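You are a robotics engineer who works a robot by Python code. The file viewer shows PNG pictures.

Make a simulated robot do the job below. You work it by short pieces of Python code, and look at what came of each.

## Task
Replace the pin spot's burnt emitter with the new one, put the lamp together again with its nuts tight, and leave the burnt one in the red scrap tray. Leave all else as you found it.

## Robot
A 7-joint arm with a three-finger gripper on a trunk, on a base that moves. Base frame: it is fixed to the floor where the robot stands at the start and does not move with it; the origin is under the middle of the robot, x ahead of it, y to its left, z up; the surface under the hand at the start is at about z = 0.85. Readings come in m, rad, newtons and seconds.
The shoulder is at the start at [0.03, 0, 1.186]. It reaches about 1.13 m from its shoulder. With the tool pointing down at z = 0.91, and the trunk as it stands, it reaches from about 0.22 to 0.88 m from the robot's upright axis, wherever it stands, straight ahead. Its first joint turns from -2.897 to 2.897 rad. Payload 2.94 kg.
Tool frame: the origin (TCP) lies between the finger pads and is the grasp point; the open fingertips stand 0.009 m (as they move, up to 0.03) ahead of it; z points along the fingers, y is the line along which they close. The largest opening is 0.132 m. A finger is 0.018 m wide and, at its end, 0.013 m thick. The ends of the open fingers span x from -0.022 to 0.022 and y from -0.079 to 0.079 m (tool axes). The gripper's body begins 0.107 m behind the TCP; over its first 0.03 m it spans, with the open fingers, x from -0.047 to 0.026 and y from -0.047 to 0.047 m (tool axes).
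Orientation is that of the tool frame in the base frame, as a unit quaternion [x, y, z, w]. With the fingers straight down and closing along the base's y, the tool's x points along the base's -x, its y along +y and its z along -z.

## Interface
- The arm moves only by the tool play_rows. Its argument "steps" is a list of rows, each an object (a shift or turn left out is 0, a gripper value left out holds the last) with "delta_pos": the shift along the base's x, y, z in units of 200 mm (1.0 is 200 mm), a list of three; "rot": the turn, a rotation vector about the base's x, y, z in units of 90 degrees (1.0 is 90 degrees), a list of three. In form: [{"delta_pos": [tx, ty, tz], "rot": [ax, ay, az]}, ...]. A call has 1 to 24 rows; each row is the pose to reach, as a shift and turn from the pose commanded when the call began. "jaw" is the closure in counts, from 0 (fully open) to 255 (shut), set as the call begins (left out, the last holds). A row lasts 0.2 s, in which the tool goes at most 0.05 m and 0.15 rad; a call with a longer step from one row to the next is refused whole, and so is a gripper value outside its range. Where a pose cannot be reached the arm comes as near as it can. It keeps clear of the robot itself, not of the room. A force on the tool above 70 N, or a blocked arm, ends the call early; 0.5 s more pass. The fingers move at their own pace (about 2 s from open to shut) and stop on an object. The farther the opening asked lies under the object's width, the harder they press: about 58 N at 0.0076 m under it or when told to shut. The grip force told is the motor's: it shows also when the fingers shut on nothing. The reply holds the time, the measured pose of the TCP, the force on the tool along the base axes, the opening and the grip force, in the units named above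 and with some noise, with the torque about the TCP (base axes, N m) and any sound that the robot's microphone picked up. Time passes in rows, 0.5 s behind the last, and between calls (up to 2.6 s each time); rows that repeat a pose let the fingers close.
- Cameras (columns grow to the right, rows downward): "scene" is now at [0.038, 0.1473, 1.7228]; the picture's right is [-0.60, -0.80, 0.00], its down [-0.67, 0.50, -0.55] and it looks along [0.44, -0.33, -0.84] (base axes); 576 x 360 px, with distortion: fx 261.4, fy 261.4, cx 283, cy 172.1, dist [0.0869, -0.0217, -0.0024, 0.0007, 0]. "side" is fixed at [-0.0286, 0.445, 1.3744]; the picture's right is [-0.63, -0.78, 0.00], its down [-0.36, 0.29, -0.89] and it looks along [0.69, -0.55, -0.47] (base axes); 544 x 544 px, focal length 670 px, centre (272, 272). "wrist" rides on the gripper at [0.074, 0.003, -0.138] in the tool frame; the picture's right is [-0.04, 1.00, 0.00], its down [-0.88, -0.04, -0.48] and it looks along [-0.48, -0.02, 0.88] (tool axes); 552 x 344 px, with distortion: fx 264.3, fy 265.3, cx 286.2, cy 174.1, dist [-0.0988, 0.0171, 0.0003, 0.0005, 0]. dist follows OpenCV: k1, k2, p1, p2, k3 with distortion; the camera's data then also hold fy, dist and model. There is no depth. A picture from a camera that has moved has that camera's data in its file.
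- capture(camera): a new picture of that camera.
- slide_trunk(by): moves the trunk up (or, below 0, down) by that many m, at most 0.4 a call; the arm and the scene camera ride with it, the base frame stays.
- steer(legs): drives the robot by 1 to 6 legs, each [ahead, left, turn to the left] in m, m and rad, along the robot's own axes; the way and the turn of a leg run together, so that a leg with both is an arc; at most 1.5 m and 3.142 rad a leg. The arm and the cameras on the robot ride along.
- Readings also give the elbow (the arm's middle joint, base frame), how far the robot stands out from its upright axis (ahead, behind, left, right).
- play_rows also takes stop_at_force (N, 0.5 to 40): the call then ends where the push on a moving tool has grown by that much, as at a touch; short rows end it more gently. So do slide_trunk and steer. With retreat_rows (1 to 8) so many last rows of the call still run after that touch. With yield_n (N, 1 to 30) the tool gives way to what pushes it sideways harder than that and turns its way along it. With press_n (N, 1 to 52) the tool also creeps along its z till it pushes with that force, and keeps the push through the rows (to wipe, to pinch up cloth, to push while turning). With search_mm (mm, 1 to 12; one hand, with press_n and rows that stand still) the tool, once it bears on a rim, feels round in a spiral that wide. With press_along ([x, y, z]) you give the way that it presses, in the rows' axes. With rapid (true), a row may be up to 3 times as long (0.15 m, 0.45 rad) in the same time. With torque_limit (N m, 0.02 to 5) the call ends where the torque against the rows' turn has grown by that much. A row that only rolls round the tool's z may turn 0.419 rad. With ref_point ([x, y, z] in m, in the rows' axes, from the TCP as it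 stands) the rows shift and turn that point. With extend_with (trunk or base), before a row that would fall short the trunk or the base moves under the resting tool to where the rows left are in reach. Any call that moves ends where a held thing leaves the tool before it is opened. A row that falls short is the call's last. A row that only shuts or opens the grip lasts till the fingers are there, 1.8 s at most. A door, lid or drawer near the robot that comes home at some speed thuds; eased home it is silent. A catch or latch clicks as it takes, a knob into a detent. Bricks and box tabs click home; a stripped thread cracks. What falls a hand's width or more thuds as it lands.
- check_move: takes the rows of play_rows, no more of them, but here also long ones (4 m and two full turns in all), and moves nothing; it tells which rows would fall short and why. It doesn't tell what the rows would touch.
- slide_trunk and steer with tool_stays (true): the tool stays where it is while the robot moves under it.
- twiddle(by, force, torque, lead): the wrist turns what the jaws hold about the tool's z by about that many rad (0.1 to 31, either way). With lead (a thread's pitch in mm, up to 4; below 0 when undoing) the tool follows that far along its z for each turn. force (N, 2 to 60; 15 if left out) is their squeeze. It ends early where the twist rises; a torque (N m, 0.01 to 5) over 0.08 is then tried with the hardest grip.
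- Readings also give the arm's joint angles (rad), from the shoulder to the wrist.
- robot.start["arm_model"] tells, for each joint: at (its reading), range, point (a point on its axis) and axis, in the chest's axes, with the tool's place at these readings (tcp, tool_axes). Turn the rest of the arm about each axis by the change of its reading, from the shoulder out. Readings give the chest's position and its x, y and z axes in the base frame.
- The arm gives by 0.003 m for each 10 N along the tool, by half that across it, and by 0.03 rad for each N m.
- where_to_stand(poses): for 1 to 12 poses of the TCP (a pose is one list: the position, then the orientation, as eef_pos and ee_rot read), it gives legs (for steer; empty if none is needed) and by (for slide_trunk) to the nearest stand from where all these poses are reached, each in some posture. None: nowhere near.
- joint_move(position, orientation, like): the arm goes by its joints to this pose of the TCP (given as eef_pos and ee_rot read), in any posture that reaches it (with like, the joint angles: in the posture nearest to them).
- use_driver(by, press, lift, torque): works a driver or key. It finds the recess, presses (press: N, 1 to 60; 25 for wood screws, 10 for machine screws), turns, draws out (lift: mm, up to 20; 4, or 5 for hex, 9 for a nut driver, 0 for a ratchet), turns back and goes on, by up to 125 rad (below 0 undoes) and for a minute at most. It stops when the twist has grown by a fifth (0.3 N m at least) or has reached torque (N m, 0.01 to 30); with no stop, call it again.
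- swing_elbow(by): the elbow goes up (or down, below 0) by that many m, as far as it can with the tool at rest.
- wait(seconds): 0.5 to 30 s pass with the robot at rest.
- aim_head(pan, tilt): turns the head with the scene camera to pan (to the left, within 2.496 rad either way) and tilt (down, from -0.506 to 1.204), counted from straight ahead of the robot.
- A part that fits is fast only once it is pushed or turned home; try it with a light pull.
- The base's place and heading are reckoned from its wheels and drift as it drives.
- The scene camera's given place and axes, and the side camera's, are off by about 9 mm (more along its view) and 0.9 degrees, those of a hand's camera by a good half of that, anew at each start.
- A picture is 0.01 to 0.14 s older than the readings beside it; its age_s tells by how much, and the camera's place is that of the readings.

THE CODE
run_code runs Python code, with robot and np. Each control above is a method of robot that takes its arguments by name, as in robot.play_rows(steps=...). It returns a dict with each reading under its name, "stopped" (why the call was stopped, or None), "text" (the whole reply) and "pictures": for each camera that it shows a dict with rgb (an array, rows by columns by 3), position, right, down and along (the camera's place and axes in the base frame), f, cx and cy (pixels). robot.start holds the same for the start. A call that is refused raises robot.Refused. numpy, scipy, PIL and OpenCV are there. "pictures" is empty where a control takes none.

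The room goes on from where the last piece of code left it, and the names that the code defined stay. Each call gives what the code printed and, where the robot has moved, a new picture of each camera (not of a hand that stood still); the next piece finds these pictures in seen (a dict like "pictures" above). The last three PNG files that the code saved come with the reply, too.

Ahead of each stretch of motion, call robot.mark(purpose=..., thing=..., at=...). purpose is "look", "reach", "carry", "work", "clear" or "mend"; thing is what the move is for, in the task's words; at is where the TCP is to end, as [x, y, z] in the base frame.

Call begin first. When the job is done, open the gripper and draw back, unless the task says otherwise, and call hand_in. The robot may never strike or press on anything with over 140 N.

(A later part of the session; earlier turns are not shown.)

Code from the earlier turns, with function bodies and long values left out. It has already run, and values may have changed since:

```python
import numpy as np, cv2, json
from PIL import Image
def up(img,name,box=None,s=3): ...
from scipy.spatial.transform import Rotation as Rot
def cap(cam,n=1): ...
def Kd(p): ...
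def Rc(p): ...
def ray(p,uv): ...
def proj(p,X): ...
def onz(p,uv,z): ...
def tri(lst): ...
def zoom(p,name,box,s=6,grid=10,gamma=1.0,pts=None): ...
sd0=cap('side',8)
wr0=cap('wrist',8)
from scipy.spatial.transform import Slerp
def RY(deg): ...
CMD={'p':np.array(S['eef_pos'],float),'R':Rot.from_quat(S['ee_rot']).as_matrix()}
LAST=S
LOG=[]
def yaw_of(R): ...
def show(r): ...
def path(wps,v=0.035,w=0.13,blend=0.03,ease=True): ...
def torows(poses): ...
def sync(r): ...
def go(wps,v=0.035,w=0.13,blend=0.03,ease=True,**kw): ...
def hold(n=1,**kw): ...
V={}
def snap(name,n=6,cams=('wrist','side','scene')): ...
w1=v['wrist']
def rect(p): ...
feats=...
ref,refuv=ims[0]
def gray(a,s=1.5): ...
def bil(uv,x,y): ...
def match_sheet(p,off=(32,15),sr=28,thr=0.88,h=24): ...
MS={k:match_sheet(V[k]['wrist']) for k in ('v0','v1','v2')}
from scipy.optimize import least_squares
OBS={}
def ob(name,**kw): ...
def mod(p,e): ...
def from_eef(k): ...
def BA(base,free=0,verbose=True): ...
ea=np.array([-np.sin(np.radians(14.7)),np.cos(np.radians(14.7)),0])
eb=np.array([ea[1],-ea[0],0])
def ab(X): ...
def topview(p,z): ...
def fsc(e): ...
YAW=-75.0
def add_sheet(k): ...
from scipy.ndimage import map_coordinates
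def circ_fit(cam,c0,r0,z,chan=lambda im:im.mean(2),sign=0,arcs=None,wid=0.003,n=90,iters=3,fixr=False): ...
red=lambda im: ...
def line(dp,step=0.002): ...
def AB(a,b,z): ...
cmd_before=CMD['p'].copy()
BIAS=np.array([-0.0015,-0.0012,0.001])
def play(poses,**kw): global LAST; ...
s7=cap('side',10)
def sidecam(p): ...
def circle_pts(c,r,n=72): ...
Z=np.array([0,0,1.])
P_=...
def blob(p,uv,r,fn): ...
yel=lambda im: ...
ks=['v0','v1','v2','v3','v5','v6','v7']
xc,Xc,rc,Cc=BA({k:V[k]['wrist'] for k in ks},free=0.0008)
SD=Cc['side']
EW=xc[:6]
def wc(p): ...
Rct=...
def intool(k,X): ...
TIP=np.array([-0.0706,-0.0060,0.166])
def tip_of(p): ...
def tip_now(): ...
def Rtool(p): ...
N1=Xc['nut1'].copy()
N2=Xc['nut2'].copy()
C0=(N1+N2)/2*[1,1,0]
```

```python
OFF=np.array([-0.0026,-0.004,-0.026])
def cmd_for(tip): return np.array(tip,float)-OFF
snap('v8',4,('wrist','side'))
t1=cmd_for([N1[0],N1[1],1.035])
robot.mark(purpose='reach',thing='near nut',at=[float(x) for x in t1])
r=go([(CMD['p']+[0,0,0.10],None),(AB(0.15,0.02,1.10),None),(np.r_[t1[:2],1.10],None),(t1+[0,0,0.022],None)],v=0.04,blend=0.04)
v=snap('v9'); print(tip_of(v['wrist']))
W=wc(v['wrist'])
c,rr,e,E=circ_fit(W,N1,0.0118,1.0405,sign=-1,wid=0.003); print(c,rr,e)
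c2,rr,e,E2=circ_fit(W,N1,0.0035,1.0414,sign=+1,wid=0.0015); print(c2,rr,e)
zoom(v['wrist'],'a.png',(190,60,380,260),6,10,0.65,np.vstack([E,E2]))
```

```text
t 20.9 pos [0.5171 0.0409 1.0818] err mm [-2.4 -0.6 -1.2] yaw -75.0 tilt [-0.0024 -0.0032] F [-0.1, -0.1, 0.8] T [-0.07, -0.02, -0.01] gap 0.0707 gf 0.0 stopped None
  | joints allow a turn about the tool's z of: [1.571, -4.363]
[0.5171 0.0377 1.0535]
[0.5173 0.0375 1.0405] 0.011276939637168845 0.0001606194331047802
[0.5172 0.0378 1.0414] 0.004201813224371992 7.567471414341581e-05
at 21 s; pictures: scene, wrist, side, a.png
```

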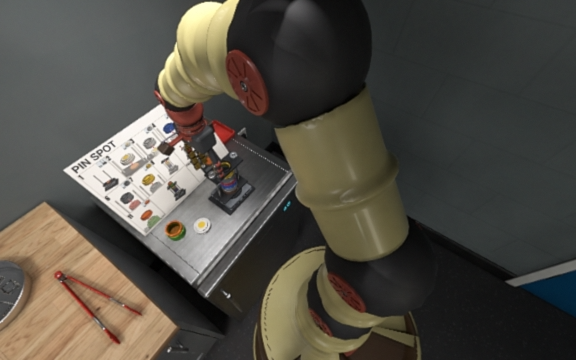

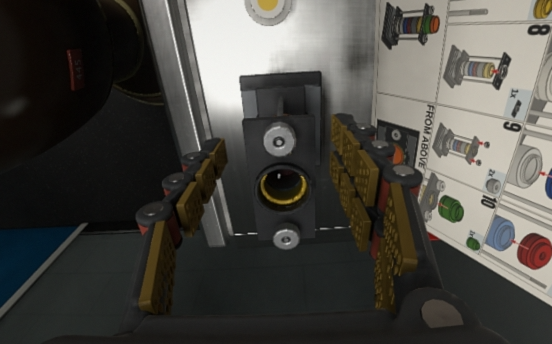

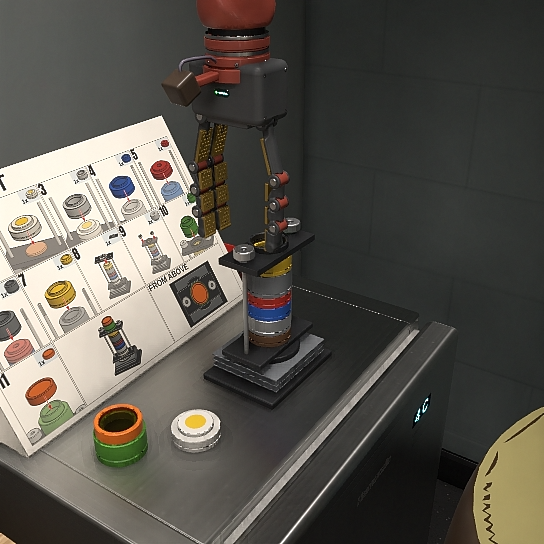

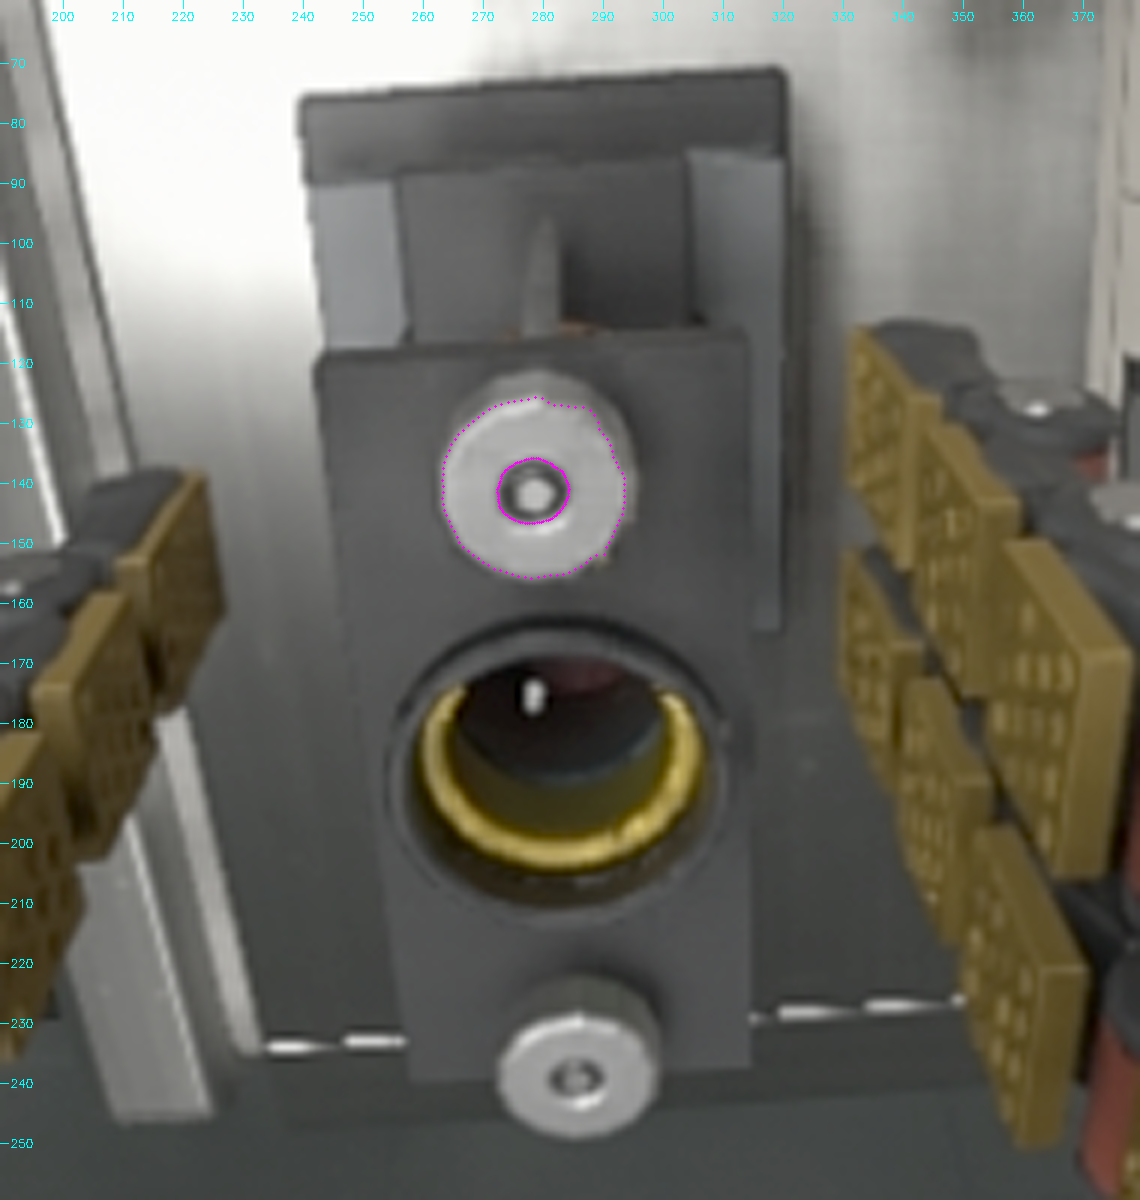

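```python
r=play(line([0,0,-0.0175],0.005),jaw=186)
v=snap('v10'); print(tip_of(v['wrist']))
W=wc(v['wrist'])
c2,rr,e,E2=circ_fit(W,N1,0.0042,1.0414,sign=+1,wid=0.002); print(c2,rr,e)
zoom(v['wrist'],'a.png',(190,60,380,260),5,10,0.65,E2)
zoom(v['side'],'b.png',(205,190,322,282),9,5,0.6)
```

```text
t 22.0 pos [0.5174 0.0401 1.0655] err mm [-2.1 -1.4  0. ] yaw -75.0 tilt [-0.0037 -0.0048] F [0.4, -1.2, -0.1] T [-0.01, 0.03, 0.0] gap 0.0363 gf 1.0 stopped None
  | joints allow a turn about the tool's z of: [1.571, -4.363]
[0.5177 0.0375 1.0381]
[0.5176 0.0373 1.0414] 0.004200424141431734 8.409439198092542e-05
at 22 s; pictures: scene, wrist, side, a.png, b.png
```

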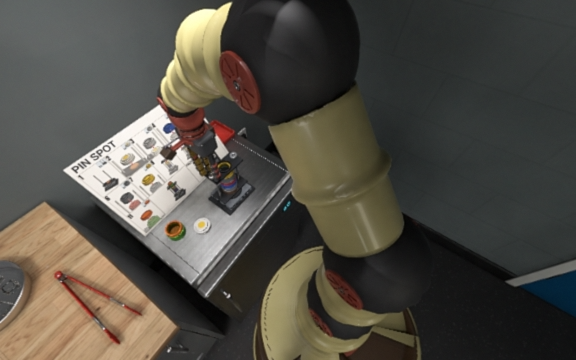

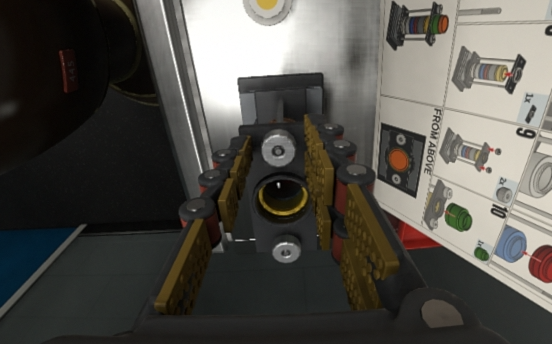

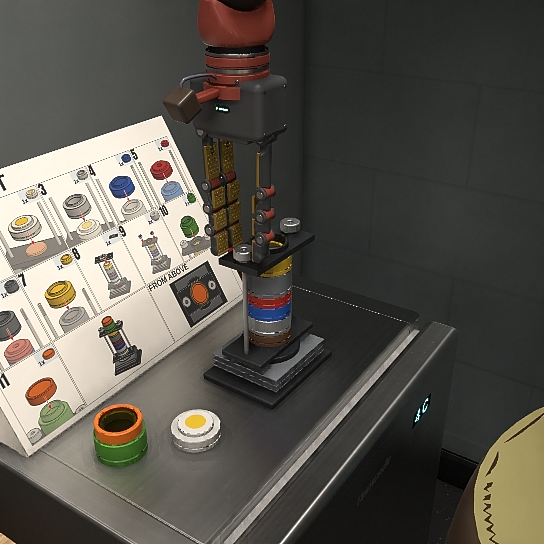

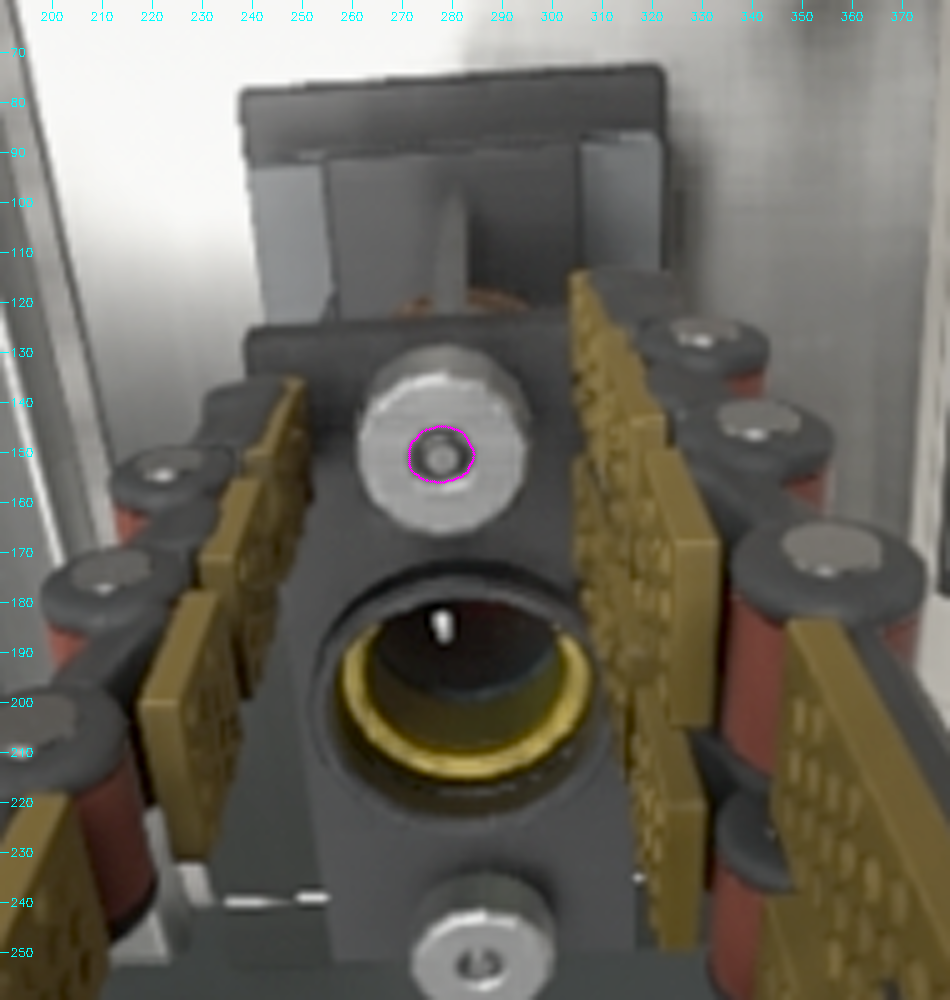

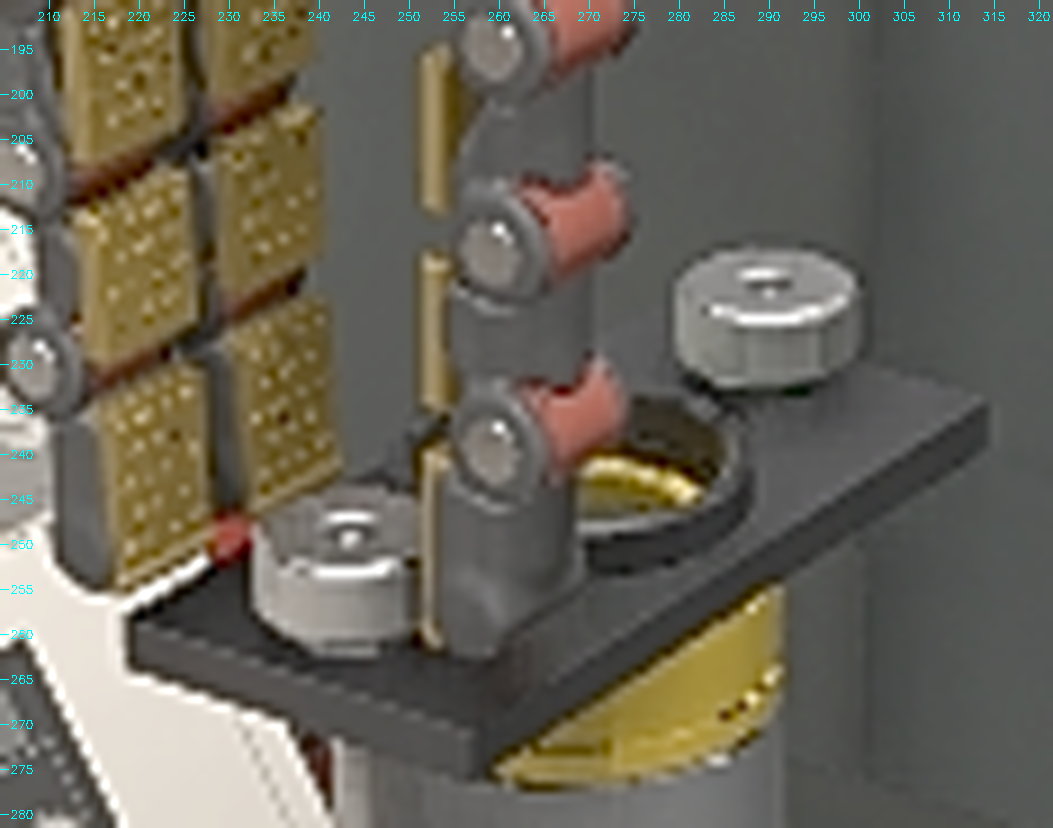

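```python
Rt=Rtool(v['wrist']); tp=tip_of(v['wrist'])
for dz in (0,0.001,0.002): print(dz,proj(SD,[tp+Rt@np.array([0.009,-0.019,dz]),tp+Rt@np.array([0.0215,0.019,dz])]))
r=play(line([0,0,-0.0022],0.0011),jaw=196)
print(tip_now())
robot.mark(purpose='work',thing='near nut',at=[float(x) for x in r['eef_pos']])
r=robot.twiddle(by=-6.3,force=25,torque=0.8,lead=-1.0); LAST=r; show(r); print(r['joint angles'])
v=snap('v11'); print(tip_of(v['wrist']))
zoom(v['wrist'],'a.png',(190,60,380,260),5,10,0.65)
zoom(v['side'],'b.png',(205,190,322,282),9,5,0.6)
```

```text
0 [[251.5861 257.9613]
 [218.0685 253.3095]]
0.001 [[251.6072 258.7668]
 [218.1101 254.1062]]
0.002 [[251.6283 259.5714]
 [218.1516 254.9018]]
t 22.9 pos [0.5184 0.0391 1.0632] err mm [-1.1 -2.4 -0.1] yaw -75.2 tilt [-0.0028 -0.0004] F [0.3, -1.0, -0.4] T [0.02, 0.01, 0.03] gap 0.0301 gf 0.1 stopped None
  | joints allow a turn about the tool's z of: [1.571, -4.363]
[0.5184 0.0378 1.0363]
t 46.6 pos [0.519  0.0396 1.0664] err mm [-0.5 -1.9  3.1] yaw 106.3 tilt [-0.0044  0.0008] F [0.4, 1.1, -0.3] T [0.01, 0.01, -0.04] gap 0.0351 gf 0.1 stopped None
  | mean force: [-0.16, 0.38, -0.34]
  | fingers rolled: -6.301
  | strokes: 3
[-0.077, 0.023, 0.494, 1.791, 0.002, 0.834, -1.778]
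[0.5182 0.0374 1.0386]
at 47 s; pictures: scene, wrist, side, a.png, b.png
```

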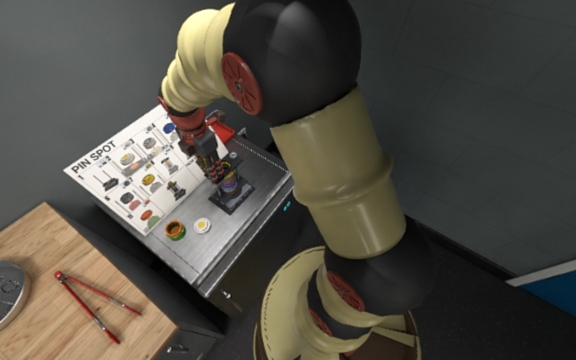

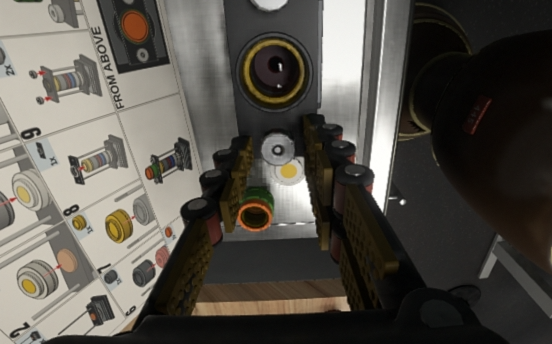

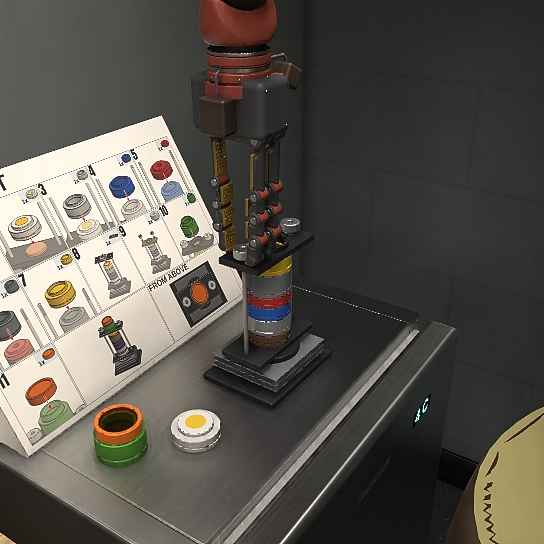

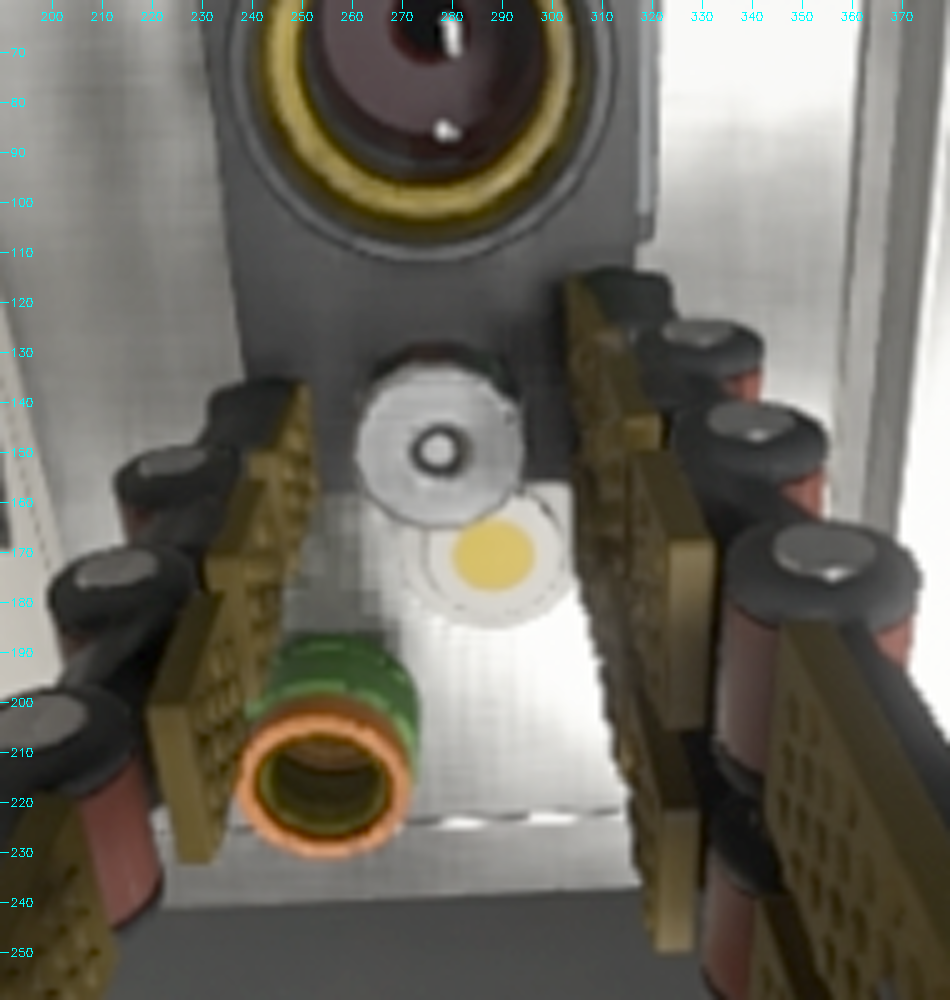

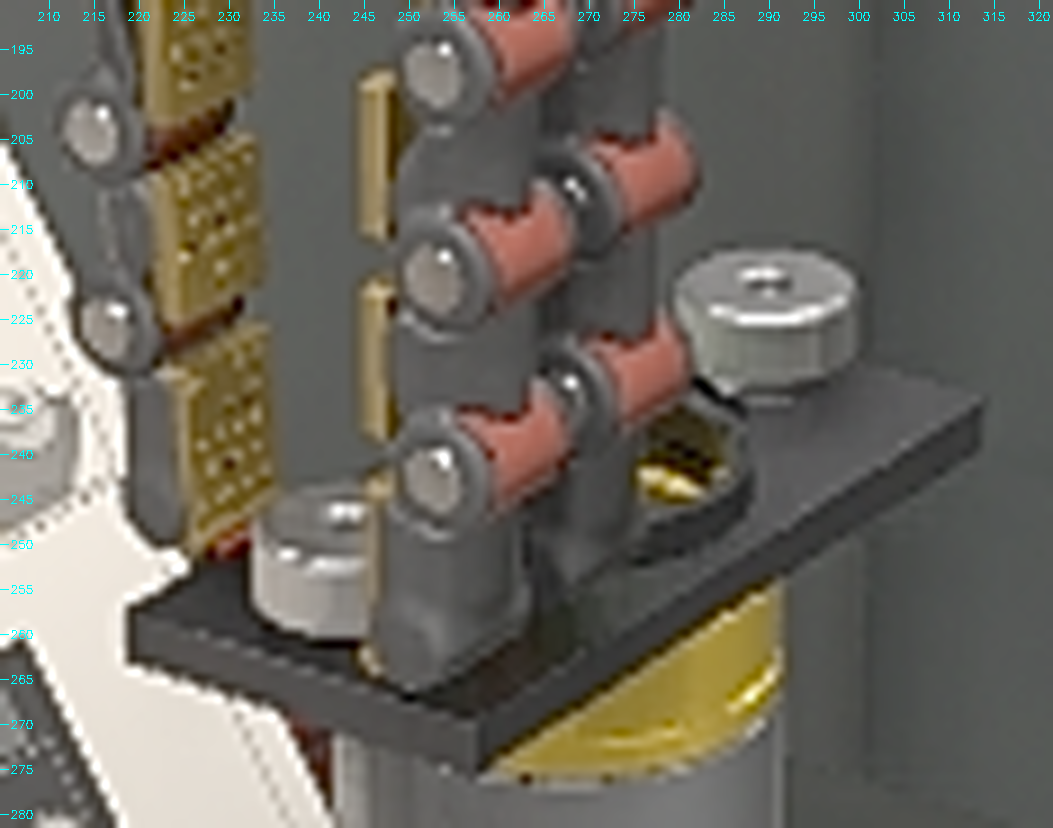

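```python
def shift(A,B,box):
    x0,y0,x1,y1=box
    a=cv2.GaussianBlur(A['rgb'].mean(2).astype(np.float32),(0,0),0.8); b=cv2.GaussianBlur(B['rgb'].mean(2).astype(np.float32),(0,0),0.8)
    yy,xx=np.mgrid[y0:y1,x0:x1]; T=a[y0:y1,x0:x1]; T=(T-T.mean())/T.std()
    def f(s):
        I=map_coordinates(b,[yy+s[1],xx+s[0]],order=3,mode='nearest'); return ((I-I.mean())/I.std()-T).ravel()
    s=least_squares(f,[0.01,0.01],diff_step=None,x_scale=1); return s.x,round(float(np.sqrt(np.mean(s.fun**2))),2)
BOX=dict(base=(255,375,290,412),baseR=(305,325,336,362),baseL=(200,365,225,390),stack=(252,285,294,345),plateFR=(303,228,320,245),nut2=(283,213,304,232),plateFL=(245,268,262,280))
for n,b in BOX.items(): print(n,shift(s7,V['v11']['side'],b))
Image.fromarray(np.hstack([zoom(V[k]['side'],None,(214,235,264,282),12,5,0.6) for k in ('v8','v11')])).save('a.png')
W=wc(V['v11']['wrist'])
for z in (1.0414,1.0424,1.0434): print(circ_fit(W,N1,0.0042,z,sign=+1,wid=0.002)[:3],circ_fit(W,N1,0.0113,z,sign=-1,wid=0.002,arcs=[(-120,-60),(60,120)])[:3])
W=wc(V['v10']['wrist']);z=1.0414
print(circ_fit(W,N1,0.0042,z,sign=+1,wid=0.002)[:3],circ_fit(W,N1,0.0113,z,sign=-1,wid=0.002,arcs=[(-120,-60),(60,120)])[:3])
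```

```text
base (array([-0.2696, -0.0001]), 0.17)
baseR (array([-0.0938, -0.0583]), 0.08)
baseL (array([-0.1898, -0.0134]), 0.09)
stack (array([-0.5067, -0.1095]), 0.39)
plateFR (array([-0.4905, -0.0765]), 0.22)
nut2 (array([-0.1449,  0.0227]), 0.14)
plateFL (array([-1.1095,  0.2956]), 0.95)
(array([0.5182, 0.0373, 1.0414]), np.float64(0.004147800142436748), np.float64(7.50605704848235e-05)) (array([0.5184, 0.0373, 1.0414]), np.float64(0.011128148673013037), np.float64(7.720548782763192e-05))
(array([0.5183, 0.0369, 1.0424]), np.float64(0.0041223772496957675), np.float64(7.497332886426513e-05)) (array([0.5185, 0.0369, 1.0424]), np.float64(0.011045885929445248), np.float64(7.221419055676147e-05))
(array([0.5184, 0.0365, 1.0434]), np.float64(0.004100894359549172), np.float64(7.491014071579196e-05)) (array([0.5186, 0.0364, 1.0434]), np.float64(0.010992717389015949), np.float64(8.368289225419573e-05))
(array([0.5176, 0.0373, 1.0414]), np.float64(0.004200424141431734), np.float64(8.409439198092542e-05)) (array([0.5178, 0.037 , 1.0414]), np.float64(0.01105002171839372), np.float64(7.965501566349533e-05))
at 47 s; pictures: a.png
```

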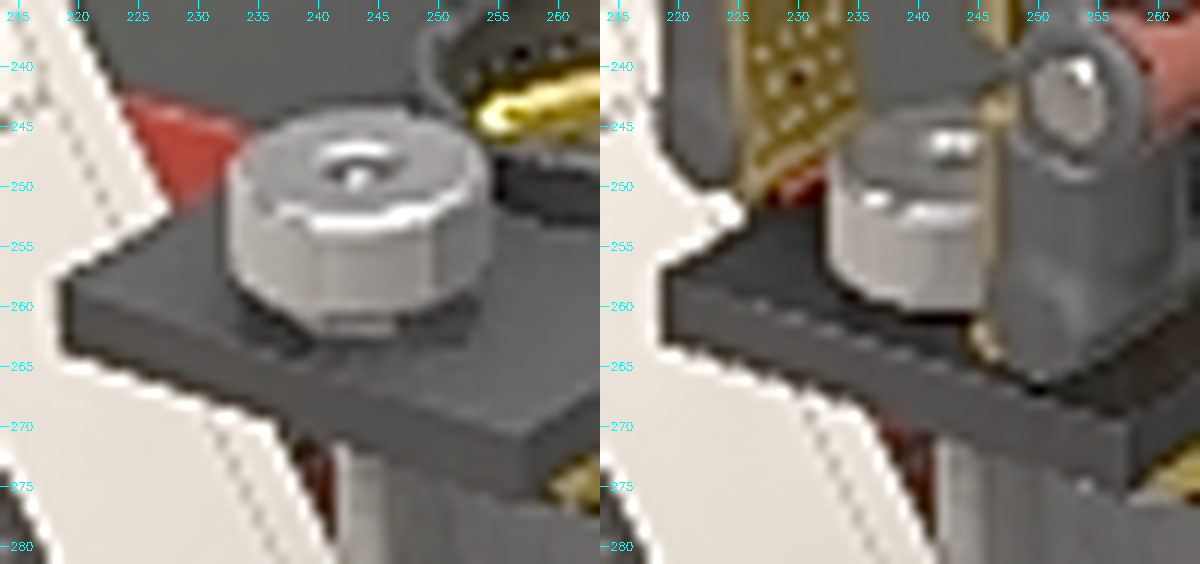

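```python
r=robot.twiddle(by=-31,force=15,torque=0.5,lead=-0.85); LAST=r; show(r); print(r['joint angles'])
v=snap('v12'); print(tip_of(v['wrist']))
for n,b in BOX.items(): print(n,shift(s7,v['side'],b))
zoom(v['wrist'],'a.png',(190,60,380,260),5,10,0.65)
zoom(v['side'],'b.png',(205,190,322,282),9,5,0.6)
```

```text
t 115.4 pos [0.5182 0.04   1.0697] err mm [-1.3 -1.5  6.4] yaw 157.0 tilt [-0.0079 -0.0086] F [0.1, 0.4, 0.0] T [-0.02, 0.01, -0.02] gap 0.0348 gf 0.0 stopped None
  | mean force: [-0.19, 0.53, 0.12]
  | fingers rolled: -16.581
  | strokes: 6
[-0.084, 0.003, 0.522, 1.768, -0.01, 0.852, -2.649]
[0.5184 0.0385 1.0417]
base (array([-0.1745,  0.0042]), 0.14)
baseR (array([-0.0391, -0.0561]), 0.08)
baseL (array([-0.1383,  0.0332]), 0.1)
stack (array([-0.4119, -0.1296]), 0.37)
plateFR (array([-0.5725,  0.0055]), 0.21)
nut2 (array([-0.0991,  0.0214]), 0.15)
plateFL (array([-0.4173, -1.2815]), 0.75)
at 115 s; pictures: scene, wrist, side, a.png, b.png
```

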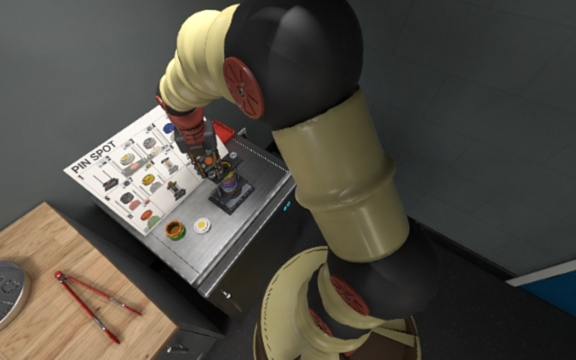

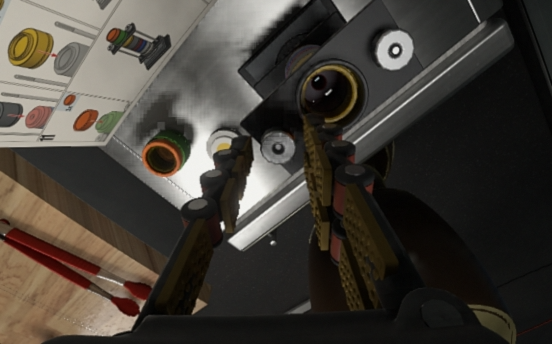

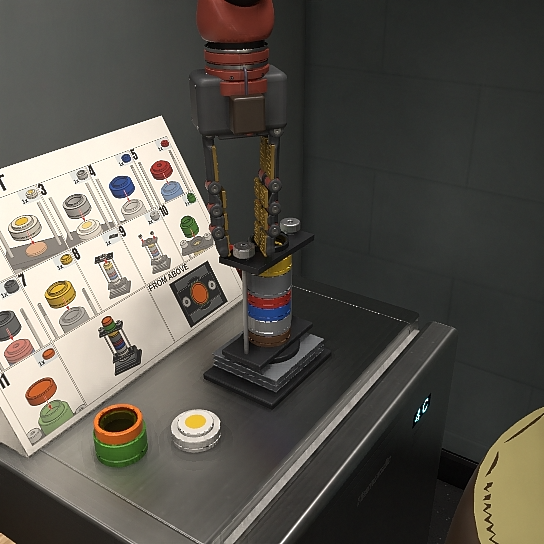

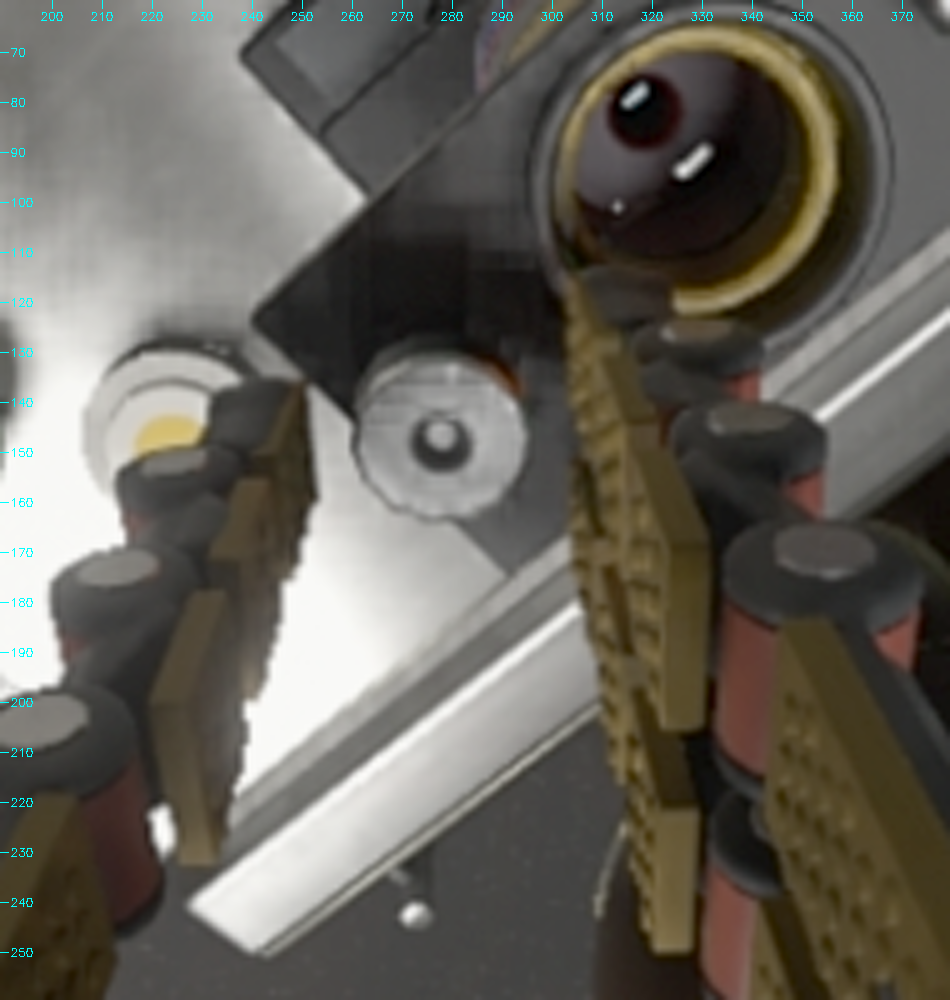

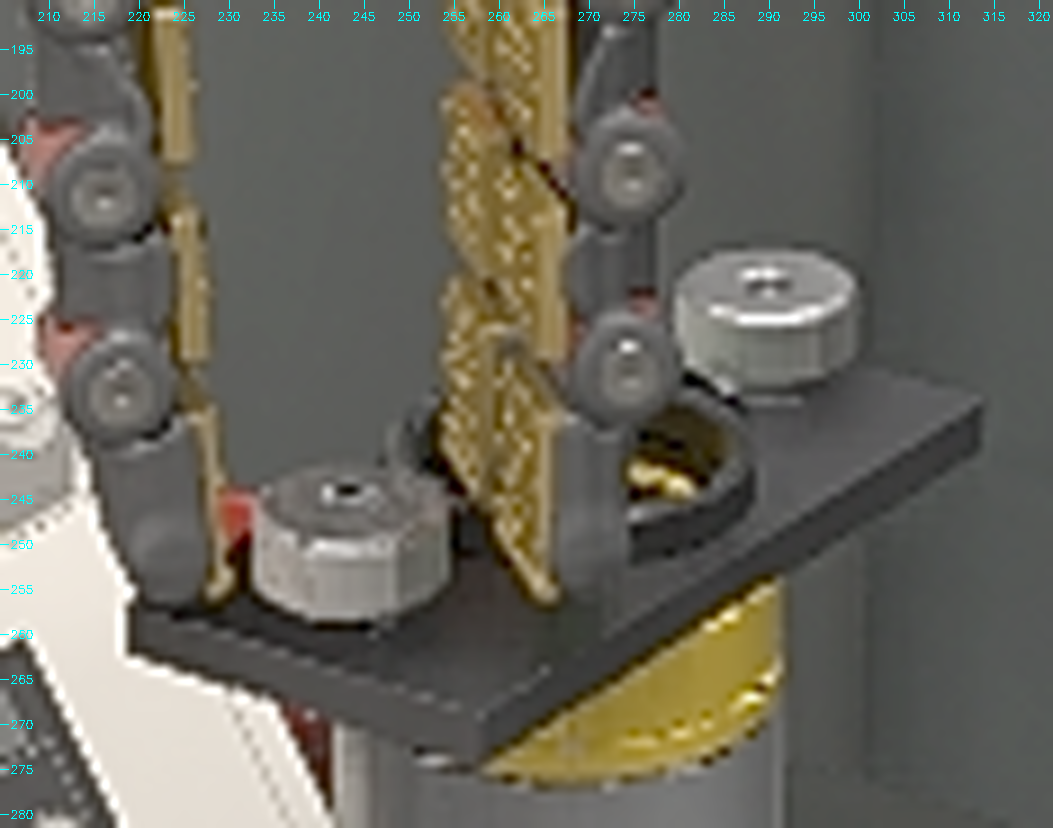

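```python
TW={'n1':[-6.301,-16.581]}
r=robot.twiddle(by=-31,force=15,torque=0.5,lead=-0.9); LAST=r; show(r); print(r['joint angles'])
v=snap('v13'); print(tip_of(v['wrist']))
for n,b in BOX.items(): print(n,shift(s7,v['side'],b))
zoom(v['wrist'],'a.png',(190,60,380,260),4,10,0.65)
zoom(v['side'],'b.png',(205,190,322,282),9,5,0.6)
```

```text
t 131.7 pos [0.5191 0.0393 1.0743] err mm [-0.4 -2.2 11. ] yaw 156.8 tilt [-0.0075 -0.0168] F [0.1, 0.9, 0.4] T [-0.01, 0.0, -0.01] gap 0.0226 gf 58.1 stopped it has come off its thread and is still held
  | fingers rolled: -3.142
  | strokes: 2
  | stopped: it has come off its thread and is still held
[-0.086, 0.003, 0.517, 1.761, -0.017, 0.866, -2.637]
[0.5199 0.0371 1.0474]
base (array([-0.1792,  0.0171]), 0.15)
baseR (array([-0.0579, -0.0483]), 0.07)
baseL (array([-0.1499,  0.0247]), 0.09)
stack (array([-0.4223, -0.131 ]), 0.36)
plateFR (array([-0.5234, -0.0098]), 0.18)
nut2 (array([-0.1726,  0.0707]), 0.11)
plateFL (array([-0.1509, -1.4298]), 0.7)
at 132 s; pictures: scene, wrist, side, a.png, b.png
```

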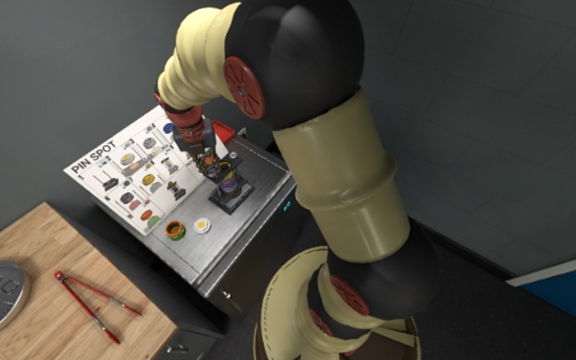

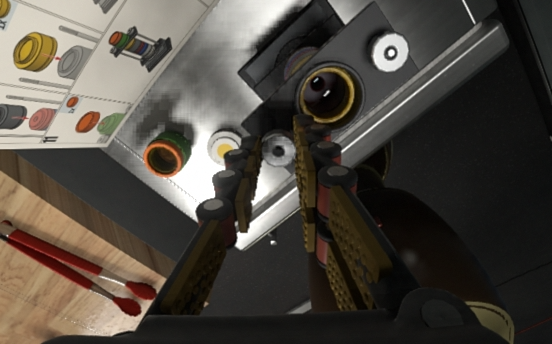

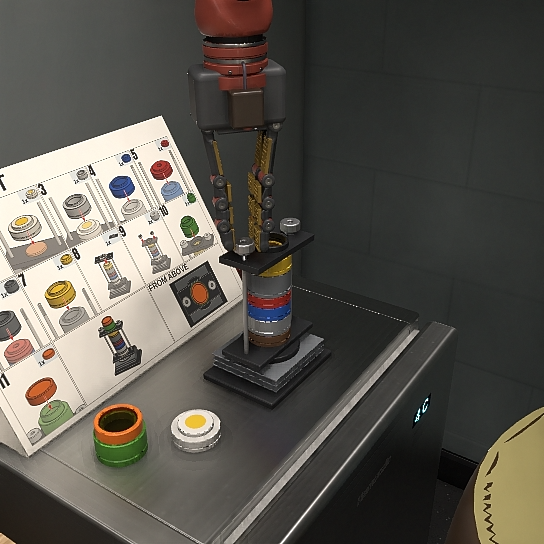

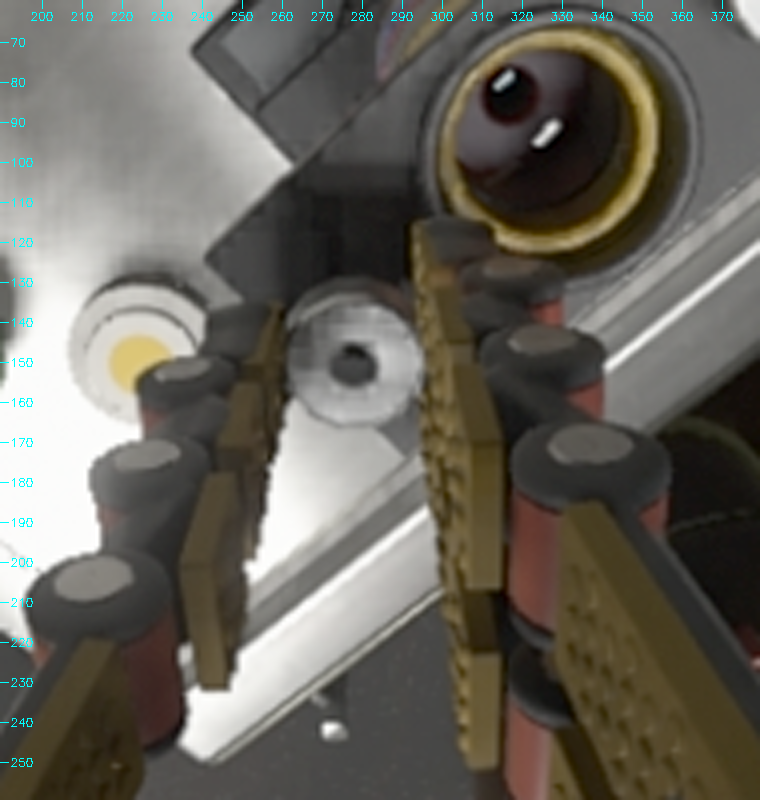

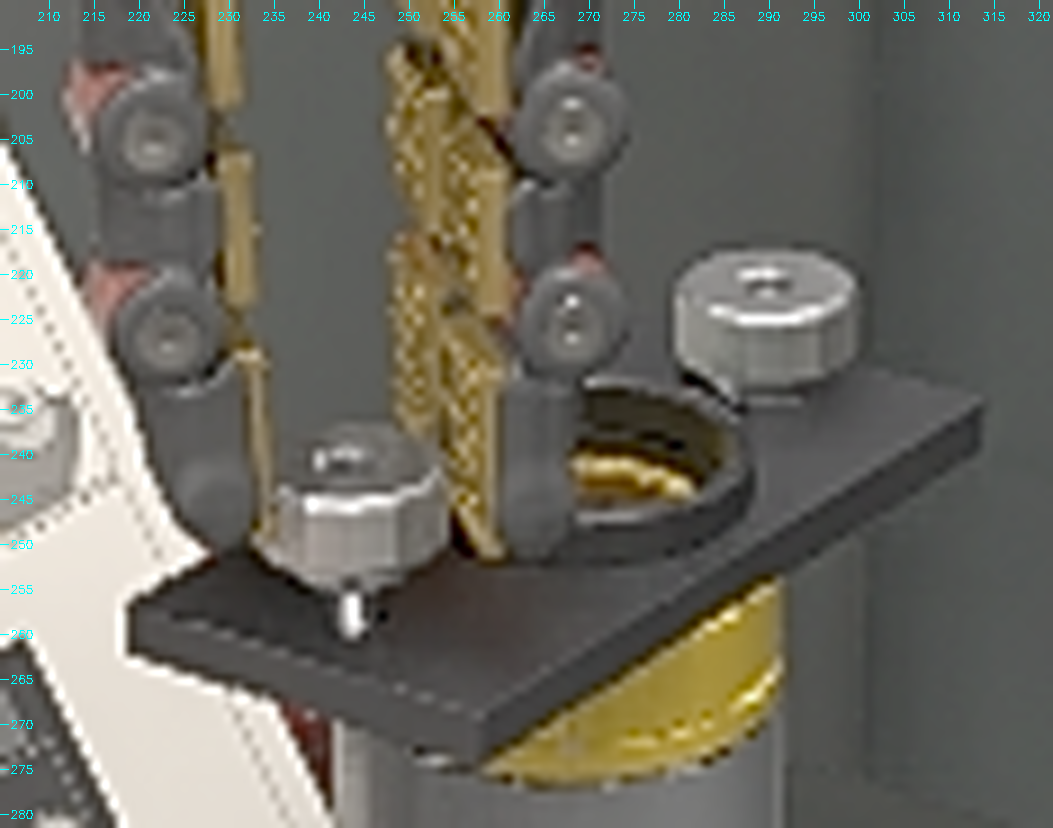

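```python
def resync(r=None,upright=False):
    r=r or LAST
    CMD['p']=np.array(r['eef_pos'])-BIAS; R=Rot.from_quat(r['ee_rot']).as_matrix(); CMD['R']=RY(yaw_of(R)) if upright else R
resync(upright=True)
PN1=AB(0.125,-0.08,0.8873)
robot.mark(purpose='carry',thing='near nut',at=[float(x) for x in PN1])
p=CMD['p'].copy()
poses=line([0,0,0.016],0.006)
keep=dict(CMD); CMD.update(p=poses[-1][0],R=poses[-1][1])
poses+=path([(p+[0,0,0.035],RY(145)),(np.r_[PN1[:2],1.10],RY(85)),(PN1+[0,0,0.012],RY(15))],v=0.035,w=0.14,blend=0.04)
CMD.update(keep); print(len(poses))
r=play(poses)
v=snap('v14'); print(tip_of(v['wrist']))
zoom(v['wrist'],'a.png',(190,60,380,260),4,10,0.65)
zoom(v['side'],'b.png',(200,370,340,500),7,10,0.6)
```

```text
23
t 136.9 pos [0.4225 0.0948 0.9029] err mm [-1.  -2.2  3.6] yaw 15.3 tilt [-0.0033  0.0096] F [0.1, -0.1, 0.5] T [0.01, -0.03, 0.0] gap 0.0226 gf 58.4 stopped None
  | joints allow a turn about the tool's z of: [2.967, -2.793]
[0.4216 0.0918 0.876 ]
at 137 s; pictures: scene, wrist, side, a.png, b.png
```

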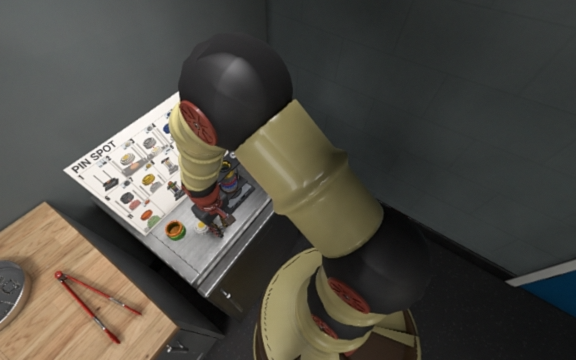

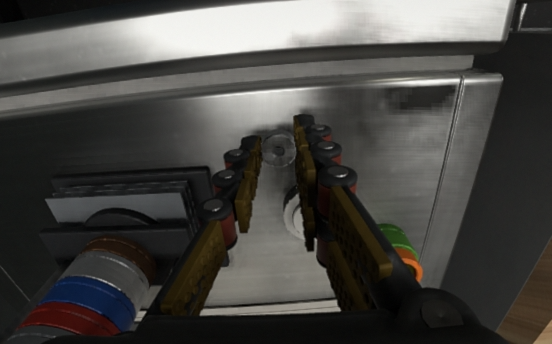

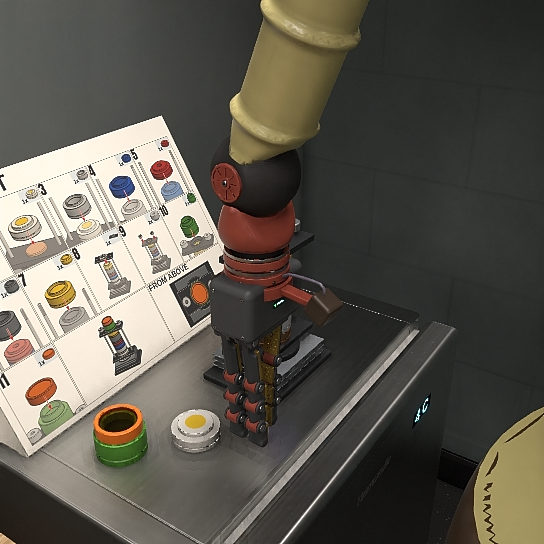

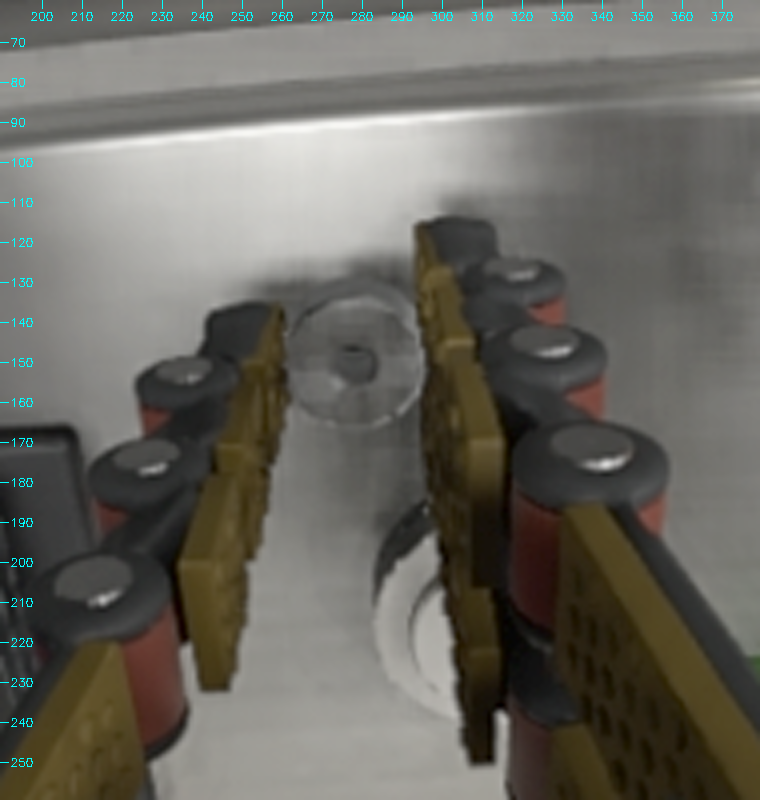

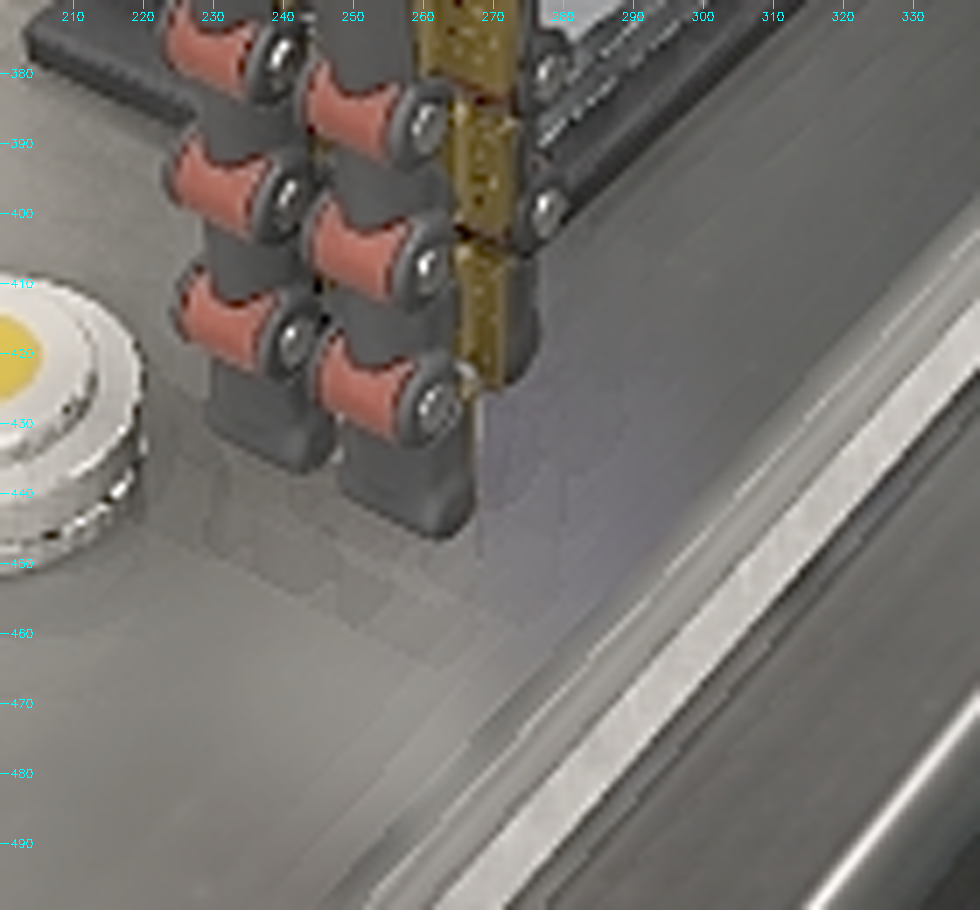

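```python
def line2(dp,R1,step=0.002,nrot=3):
    ps=line(dp,step); sl=Slerp([0,1],Rot.from_matrix([CMD['R'],R1]))
    return [(p,sl(min(1,(i+1)/min(nrot,len(ps)))).as_matrix()) for i,(p,_) in enumerate(ps)]
def touch(dz_fast,dz_slow,R1=None,dxy=(0,0),F=2.5,step=0.0015):
    R1=CMD['R'] if R1 is None else R1
    keep=dict(CMD); ps=[]
    if dz_fast>0:
        ps=line2([dxy[0],dxy[1],-dz_fast],R1,0.004); CMD.update(p=ps[-1][0],R=ps[-1][1])
    ps+=line([0,0,-dz_slow],step); CMD.update(keep)
    return play(ps,stop_at_force=F)
resync()
r=touch(0.009,0.012,RY(15))
v=snap('v15',3); print(tip_of(v['wrist']))
zoom(v['wrist'],'a.png',(220,90,340,210),5,10,0.65)
```

```text
t 139.0 pos [0.4233 0.0965 0.8884] err mm [-0.7  0.5  1. ] yaw 14.7 tilt [-0.0003  0.002 ] F [1.3, 0.6, -0.2] T [0.0, -0.03, -0.02] gap 0.0226 gf 58.0 stopped stopped in row 8: the force on the tool changed by as much as was asked; the commanded pose now lies on the row's line, as far along as the tool got
  | joints allow a turn about the tool's z of: [2.967, -2.967]
  | stopped in row 8: the force on the tool changed by as much as was asked; the commanded pose now lies on the row's line, as far along as the tool got
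[0.423  0.0936 0.8614]
at 139 s; pictures: scene, wrist, side, a.png
```

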